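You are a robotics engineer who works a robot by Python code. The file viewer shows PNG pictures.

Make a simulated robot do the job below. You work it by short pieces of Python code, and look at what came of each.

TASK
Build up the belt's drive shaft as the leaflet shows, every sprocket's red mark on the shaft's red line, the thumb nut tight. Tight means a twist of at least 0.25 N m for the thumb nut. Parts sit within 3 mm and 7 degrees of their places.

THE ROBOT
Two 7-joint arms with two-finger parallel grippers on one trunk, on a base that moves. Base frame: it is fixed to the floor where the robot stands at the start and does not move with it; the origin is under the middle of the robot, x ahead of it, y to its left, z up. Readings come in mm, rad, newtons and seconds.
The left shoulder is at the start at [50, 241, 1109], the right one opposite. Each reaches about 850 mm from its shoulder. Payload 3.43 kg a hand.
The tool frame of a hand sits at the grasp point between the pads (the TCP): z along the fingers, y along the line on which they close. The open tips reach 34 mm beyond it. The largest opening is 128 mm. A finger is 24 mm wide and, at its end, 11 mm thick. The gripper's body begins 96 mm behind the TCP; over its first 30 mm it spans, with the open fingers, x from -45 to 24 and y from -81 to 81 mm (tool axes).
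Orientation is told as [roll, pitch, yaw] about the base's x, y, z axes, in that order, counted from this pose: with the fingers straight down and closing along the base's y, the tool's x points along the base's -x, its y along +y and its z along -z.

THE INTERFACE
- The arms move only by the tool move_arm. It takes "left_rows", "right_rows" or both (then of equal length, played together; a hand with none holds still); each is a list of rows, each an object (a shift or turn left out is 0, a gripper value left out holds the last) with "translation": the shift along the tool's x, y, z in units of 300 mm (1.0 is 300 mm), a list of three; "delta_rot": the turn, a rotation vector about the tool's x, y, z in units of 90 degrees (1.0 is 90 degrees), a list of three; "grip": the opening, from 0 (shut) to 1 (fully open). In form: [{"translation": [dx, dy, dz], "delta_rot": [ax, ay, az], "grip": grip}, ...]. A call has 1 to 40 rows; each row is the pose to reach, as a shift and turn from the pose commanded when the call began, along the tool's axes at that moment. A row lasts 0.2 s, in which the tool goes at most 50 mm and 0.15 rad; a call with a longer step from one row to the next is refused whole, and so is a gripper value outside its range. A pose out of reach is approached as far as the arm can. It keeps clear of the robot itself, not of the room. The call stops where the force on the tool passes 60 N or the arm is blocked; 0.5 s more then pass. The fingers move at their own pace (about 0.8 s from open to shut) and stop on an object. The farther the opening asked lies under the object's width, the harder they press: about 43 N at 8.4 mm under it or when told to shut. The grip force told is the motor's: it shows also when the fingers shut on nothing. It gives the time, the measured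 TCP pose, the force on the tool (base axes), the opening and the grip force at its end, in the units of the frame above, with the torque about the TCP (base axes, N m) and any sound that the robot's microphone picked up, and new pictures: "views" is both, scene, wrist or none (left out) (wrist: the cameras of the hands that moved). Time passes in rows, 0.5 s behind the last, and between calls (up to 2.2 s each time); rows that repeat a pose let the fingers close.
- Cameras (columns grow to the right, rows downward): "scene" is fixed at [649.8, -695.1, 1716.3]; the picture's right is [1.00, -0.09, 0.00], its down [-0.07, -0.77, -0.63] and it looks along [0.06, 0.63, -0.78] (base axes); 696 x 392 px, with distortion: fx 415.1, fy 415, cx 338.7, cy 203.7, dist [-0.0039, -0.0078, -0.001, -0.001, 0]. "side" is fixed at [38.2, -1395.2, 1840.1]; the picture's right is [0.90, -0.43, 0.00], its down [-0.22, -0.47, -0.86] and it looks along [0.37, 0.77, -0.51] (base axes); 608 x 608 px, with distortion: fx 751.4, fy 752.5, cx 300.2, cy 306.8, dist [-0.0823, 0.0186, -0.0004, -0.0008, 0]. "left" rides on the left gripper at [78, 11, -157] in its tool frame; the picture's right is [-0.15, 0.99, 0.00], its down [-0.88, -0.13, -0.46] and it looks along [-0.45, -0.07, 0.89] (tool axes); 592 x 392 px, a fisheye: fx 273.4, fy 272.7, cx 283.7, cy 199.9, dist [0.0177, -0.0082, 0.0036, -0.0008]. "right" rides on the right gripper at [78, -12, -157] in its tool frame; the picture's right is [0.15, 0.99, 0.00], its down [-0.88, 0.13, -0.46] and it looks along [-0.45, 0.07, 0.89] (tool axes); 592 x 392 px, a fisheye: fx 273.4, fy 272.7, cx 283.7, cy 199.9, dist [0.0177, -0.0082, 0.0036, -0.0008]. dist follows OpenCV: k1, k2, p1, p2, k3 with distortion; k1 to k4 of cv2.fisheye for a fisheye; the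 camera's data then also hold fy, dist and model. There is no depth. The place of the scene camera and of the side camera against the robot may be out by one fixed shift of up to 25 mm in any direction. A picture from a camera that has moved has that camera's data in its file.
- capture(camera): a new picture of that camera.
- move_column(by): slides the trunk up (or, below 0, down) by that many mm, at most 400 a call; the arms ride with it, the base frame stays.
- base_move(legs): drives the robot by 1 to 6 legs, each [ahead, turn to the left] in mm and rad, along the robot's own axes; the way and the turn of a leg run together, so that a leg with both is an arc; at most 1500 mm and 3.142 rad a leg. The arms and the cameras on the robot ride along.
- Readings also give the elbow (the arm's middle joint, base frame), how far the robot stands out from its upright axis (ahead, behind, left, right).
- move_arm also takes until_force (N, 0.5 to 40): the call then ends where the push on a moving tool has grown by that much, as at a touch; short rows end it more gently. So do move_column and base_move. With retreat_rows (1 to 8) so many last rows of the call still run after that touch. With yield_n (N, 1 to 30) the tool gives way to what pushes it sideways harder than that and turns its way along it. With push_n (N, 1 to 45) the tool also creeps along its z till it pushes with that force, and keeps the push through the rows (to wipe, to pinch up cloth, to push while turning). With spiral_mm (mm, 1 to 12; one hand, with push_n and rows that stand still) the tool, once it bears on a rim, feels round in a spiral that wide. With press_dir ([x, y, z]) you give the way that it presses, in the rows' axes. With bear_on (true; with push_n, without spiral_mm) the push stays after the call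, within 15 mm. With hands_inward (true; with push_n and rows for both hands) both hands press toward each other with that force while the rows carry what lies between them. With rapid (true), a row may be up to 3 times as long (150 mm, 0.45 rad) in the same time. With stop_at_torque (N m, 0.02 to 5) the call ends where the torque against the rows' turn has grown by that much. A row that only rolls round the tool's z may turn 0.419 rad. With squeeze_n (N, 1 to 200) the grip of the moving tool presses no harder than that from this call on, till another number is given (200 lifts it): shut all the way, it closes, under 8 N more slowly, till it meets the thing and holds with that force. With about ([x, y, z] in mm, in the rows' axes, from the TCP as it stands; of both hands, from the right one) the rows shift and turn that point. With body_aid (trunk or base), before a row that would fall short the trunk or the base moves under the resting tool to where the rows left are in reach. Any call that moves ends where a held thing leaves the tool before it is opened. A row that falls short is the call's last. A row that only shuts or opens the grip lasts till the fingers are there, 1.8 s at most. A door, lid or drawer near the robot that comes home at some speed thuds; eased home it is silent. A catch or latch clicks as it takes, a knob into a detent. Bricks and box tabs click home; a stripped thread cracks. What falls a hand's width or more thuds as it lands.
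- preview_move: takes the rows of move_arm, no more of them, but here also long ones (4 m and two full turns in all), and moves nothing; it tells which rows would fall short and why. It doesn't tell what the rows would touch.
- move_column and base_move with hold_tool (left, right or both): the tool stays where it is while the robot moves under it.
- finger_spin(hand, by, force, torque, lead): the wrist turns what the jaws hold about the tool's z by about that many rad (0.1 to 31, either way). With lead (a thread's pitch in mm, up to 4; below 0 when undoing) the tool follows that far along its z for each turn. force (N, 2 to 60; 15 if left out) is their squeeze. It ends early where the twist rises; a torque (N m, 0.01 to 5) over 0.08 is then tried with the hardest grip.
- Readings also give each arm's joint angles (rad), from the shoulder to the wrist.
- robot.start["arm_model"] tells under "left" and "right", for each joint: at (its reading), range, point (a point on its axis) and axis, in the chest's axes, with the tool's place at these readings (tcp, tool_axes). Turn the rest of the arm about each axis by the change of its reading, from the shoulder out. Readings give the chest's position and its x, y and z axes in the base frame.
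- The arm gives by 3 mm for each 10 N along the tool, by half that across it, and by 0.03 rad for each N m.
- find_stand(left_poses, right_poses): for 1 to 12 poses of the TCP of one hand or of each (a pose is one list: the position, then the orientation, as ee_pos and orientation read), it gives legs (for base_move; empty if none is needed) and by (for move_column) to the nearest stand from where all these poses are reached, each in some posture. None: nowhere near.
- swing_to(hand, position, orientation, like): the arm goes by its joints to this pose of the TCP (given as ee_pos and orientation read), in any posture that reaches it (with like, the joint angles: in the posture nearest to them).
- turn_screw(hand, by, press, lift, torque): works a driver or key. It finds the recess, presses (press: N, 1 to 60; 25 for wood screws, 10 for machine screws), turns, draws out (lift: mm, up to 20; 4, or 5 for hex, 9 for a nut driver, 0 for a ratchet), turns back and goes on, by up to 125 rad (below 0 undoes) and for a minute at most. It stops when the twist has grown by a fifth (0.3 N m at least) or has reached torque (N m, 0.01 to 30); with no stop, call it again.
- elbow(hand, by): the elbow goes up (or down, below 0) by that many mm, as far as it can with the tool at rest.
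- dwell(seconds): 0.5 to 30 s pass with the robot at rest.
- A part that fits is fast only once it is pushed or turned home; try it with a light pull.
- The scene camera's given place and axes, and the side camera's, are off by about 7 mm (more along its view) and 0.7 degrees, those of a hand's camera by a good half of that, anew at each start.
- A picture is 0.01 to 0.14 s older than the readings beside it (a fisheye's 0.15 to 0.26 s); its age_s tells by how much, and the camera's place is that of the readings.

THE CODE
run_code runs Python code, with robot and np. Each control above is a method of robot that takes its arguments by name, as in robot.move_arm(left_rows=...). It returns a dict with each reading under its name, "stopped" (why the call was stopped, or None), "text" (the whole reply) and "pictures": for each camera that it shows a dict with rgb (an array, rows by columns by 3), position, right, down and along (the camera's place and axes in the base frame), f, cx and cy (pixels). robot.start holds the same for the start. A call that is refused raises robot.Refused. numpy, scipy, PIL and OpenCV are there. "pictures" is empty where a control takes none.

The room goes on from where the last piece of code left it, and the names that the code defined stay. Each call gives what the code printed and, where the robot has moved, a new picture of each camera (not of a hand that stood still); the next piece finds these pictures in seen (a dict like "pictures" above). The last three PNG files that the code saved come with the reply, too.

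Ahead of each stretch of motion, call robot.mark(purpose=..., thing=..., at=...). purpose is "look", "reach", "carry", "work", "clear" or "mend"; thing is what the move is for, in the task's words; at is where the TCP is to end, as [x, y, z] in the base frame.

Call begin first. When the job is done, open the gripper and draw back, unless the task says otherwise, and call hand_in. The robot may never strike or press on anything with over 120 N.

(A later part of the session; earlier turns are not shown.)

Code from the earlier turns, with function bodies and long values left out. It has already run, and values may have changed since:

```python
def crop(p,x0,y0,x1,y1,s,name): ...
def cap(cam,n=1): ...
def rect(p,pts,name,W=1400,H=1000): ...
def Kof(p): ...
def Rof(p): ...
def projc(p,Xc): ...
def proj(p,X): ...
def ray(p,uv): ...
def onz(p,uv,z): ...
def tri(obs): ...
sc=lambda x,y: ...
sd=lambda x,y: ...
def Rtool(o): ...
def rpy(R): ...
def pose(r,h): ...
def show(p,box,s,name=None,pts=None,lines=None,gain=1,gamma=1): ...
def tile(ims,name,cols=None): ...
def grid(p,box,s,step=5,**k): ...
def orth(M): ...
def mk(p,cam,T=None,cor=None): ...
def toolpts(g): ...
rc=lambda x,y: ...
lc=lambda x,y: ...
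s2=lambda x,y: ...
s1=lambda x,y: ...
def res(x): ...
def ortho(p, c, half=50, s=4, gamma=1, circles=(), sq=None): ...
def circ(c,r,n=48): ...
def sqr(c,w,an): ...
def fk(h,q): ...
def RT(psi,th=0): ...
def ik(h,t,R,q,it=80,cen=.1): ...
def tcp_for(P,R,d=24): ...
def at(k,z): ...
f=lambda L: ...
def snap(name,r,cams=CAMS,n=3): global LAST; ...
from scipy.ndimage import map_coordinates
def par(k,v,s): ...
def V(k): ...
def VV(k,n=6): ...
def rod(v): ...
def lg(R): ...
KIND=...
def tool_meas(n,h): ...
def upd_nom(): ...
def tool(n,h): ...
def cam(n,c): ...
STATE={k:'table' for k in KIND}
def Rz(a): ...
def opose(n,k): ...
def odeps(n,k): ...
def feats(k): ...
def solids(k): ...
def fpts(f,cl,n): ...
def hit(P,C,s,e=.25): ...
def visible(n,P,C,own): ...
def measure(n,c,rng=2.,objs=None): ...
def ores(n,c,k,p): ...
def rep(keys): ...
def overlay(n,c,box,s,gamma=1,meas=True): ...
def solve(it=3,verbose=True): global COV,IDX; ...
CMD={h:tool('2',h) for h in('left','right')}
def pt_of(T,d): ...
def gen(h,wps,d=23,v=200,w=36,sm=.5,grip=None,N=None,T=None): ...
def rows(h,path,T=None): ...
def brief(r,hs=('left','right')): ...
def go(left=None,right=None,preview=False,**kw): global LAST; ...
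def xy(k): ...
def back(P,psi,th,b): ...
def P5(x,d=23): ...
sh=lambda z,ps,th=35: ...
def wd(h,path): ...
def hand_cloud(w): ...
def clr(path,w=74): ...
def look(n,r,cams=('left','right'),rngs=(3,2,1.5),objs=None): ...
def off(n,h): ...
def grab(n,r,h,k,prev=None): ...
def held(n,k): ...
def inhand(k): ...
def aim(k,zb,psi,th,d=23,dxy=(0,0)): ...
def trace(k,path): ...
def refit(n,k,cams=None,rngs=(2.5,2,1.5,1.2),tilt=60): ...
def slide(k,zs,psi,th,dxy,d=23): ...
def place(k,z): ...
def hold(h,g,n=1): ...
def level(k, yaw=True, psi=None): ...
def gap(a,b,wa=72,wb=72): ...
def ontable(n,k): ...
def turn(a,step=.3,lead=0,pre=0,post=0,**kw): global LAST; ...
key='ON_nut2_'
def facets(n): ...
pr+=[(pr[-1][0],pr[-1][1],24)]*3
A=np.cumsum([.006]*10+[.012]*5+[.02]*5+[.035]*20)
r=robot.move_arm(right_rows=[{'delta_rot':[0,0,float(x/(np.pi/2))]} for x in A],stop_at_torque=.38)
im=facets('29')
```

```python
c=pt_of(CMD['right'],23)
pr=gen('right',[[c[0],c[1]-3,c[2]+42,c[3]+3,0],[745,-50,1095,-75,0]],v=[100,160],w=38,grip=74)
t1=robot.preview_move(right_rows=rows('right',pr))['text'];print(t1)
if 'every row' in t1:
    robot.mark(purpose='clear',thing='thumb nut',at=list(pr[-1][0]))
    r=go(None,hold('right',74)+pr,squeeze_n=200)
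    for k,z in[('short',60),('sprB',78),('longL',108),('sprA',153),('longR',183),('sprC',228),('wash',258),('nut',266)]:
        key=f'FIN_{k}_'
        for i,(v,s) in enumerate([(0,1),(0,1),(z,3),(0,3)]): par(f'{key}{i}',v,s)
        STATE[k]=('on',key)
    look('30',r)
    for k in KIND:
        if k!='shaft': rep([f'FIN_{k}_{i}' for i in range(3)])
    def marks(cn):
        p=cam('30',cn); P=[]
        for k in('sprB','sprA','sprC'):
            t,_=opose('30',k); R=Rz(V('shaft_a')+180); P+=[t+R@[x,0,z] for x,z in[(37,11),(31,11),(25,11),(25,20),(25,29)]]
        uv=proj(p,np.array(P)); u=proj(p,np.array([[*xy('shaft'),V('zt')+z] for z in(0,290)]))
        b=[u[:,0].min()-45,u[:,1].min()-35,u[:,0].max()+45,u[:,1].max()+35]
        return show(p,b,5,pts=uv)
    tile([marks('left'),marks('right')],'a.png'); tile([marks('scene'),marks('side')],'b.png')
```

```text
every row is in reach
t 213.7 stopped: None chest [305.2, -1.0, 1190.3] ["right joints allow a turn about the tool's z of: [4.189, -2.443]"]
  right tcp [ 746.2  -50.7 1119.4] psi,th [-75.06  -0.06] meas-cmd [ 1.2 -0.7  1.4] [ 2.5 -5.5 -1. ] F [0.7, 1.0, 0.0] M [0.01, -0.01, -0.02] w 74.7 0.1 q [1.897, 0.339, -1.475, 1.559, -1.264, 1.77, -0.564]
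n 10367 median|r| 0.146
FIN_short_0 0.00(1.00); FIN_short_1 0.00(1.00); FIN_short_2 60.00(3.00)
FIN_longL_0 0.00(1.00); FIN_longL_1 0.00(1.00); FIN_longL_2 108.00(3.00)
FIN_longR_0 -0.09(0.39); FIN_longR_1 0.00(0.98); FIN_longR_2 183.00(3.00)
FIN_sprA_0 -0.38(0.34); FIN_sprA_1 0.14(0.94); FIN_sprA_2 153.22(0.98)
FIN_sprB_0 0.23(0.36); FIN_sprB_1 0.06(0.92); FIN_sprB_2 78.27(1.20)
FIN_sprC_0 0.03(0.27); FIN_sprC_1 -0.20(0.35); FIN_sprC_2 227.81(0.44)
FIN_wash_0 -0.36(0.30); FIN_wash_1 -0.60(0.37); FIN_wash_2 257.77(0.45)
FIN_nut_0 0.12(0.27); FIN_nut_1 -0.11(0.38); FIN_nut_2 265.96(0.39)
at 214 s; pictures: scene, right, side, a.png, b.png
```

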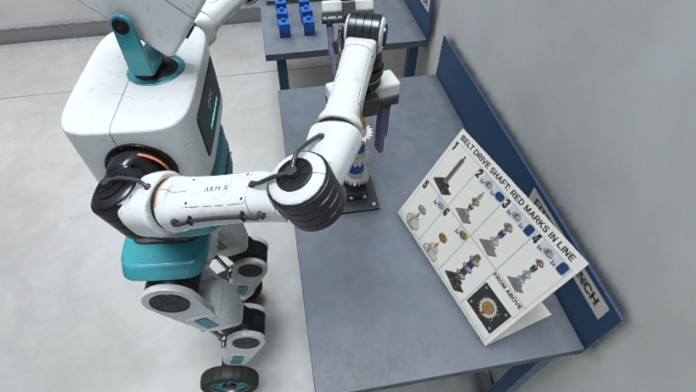

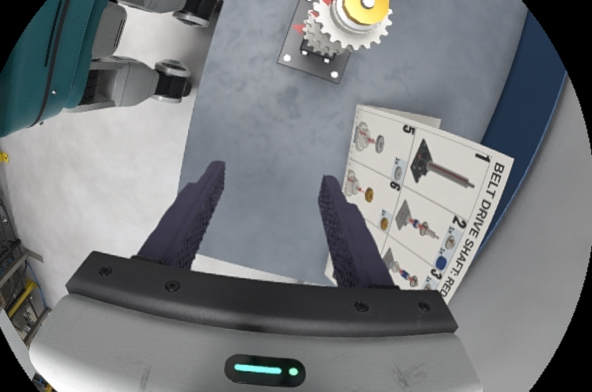

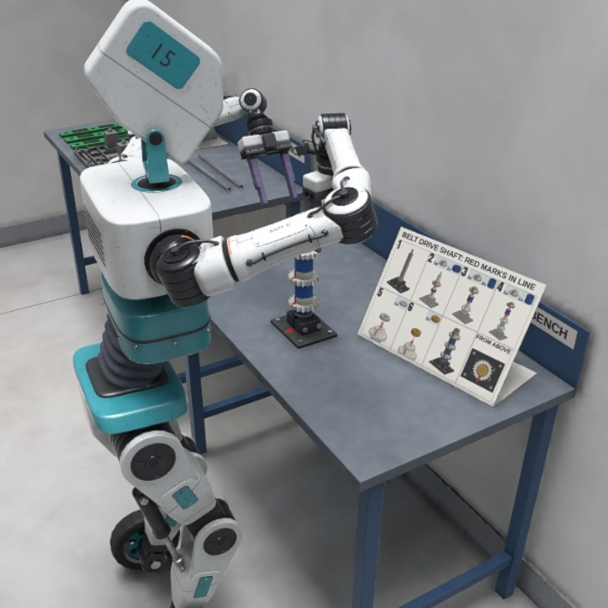

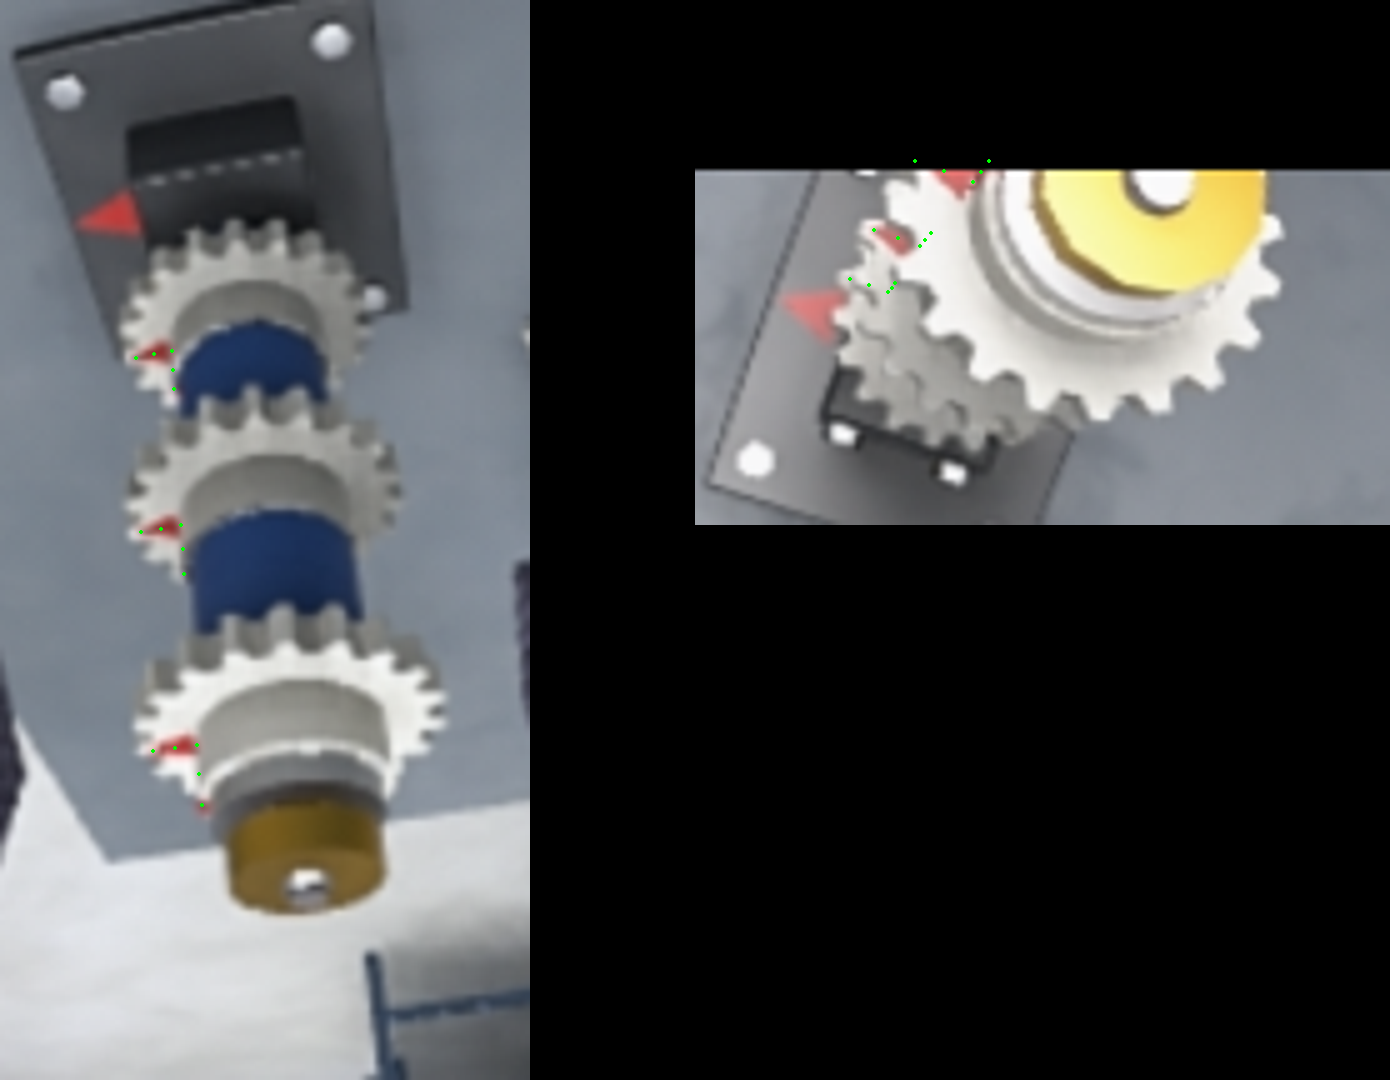

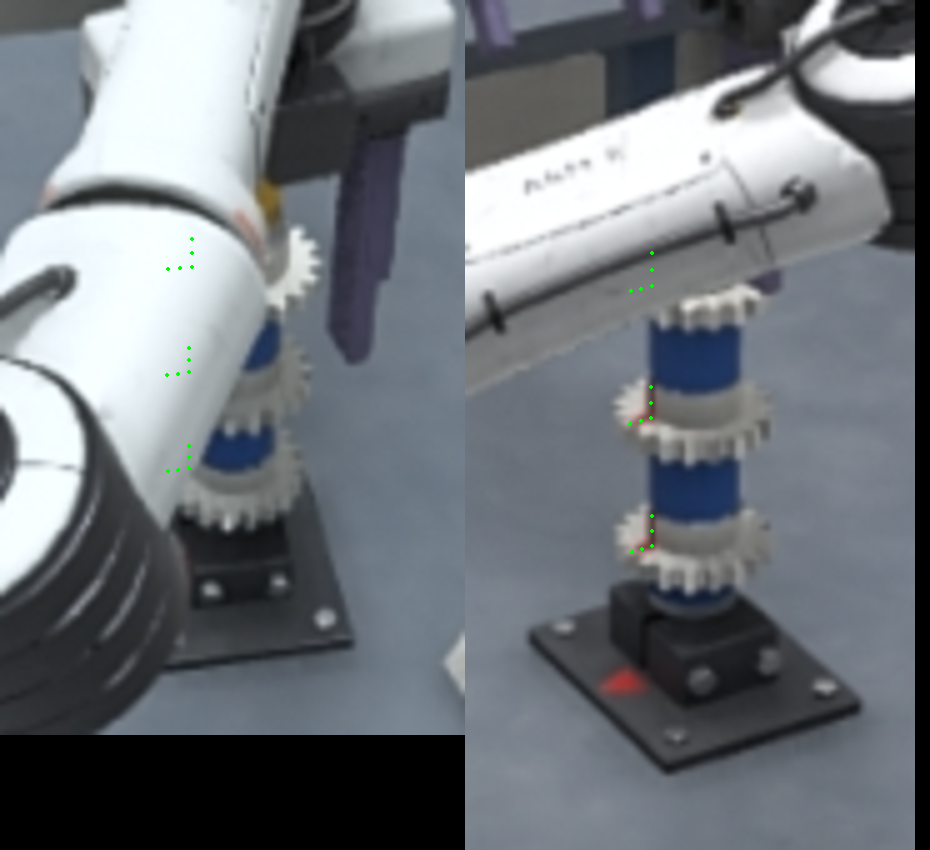

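Request:
hand_in()

```text
Handed in.
```

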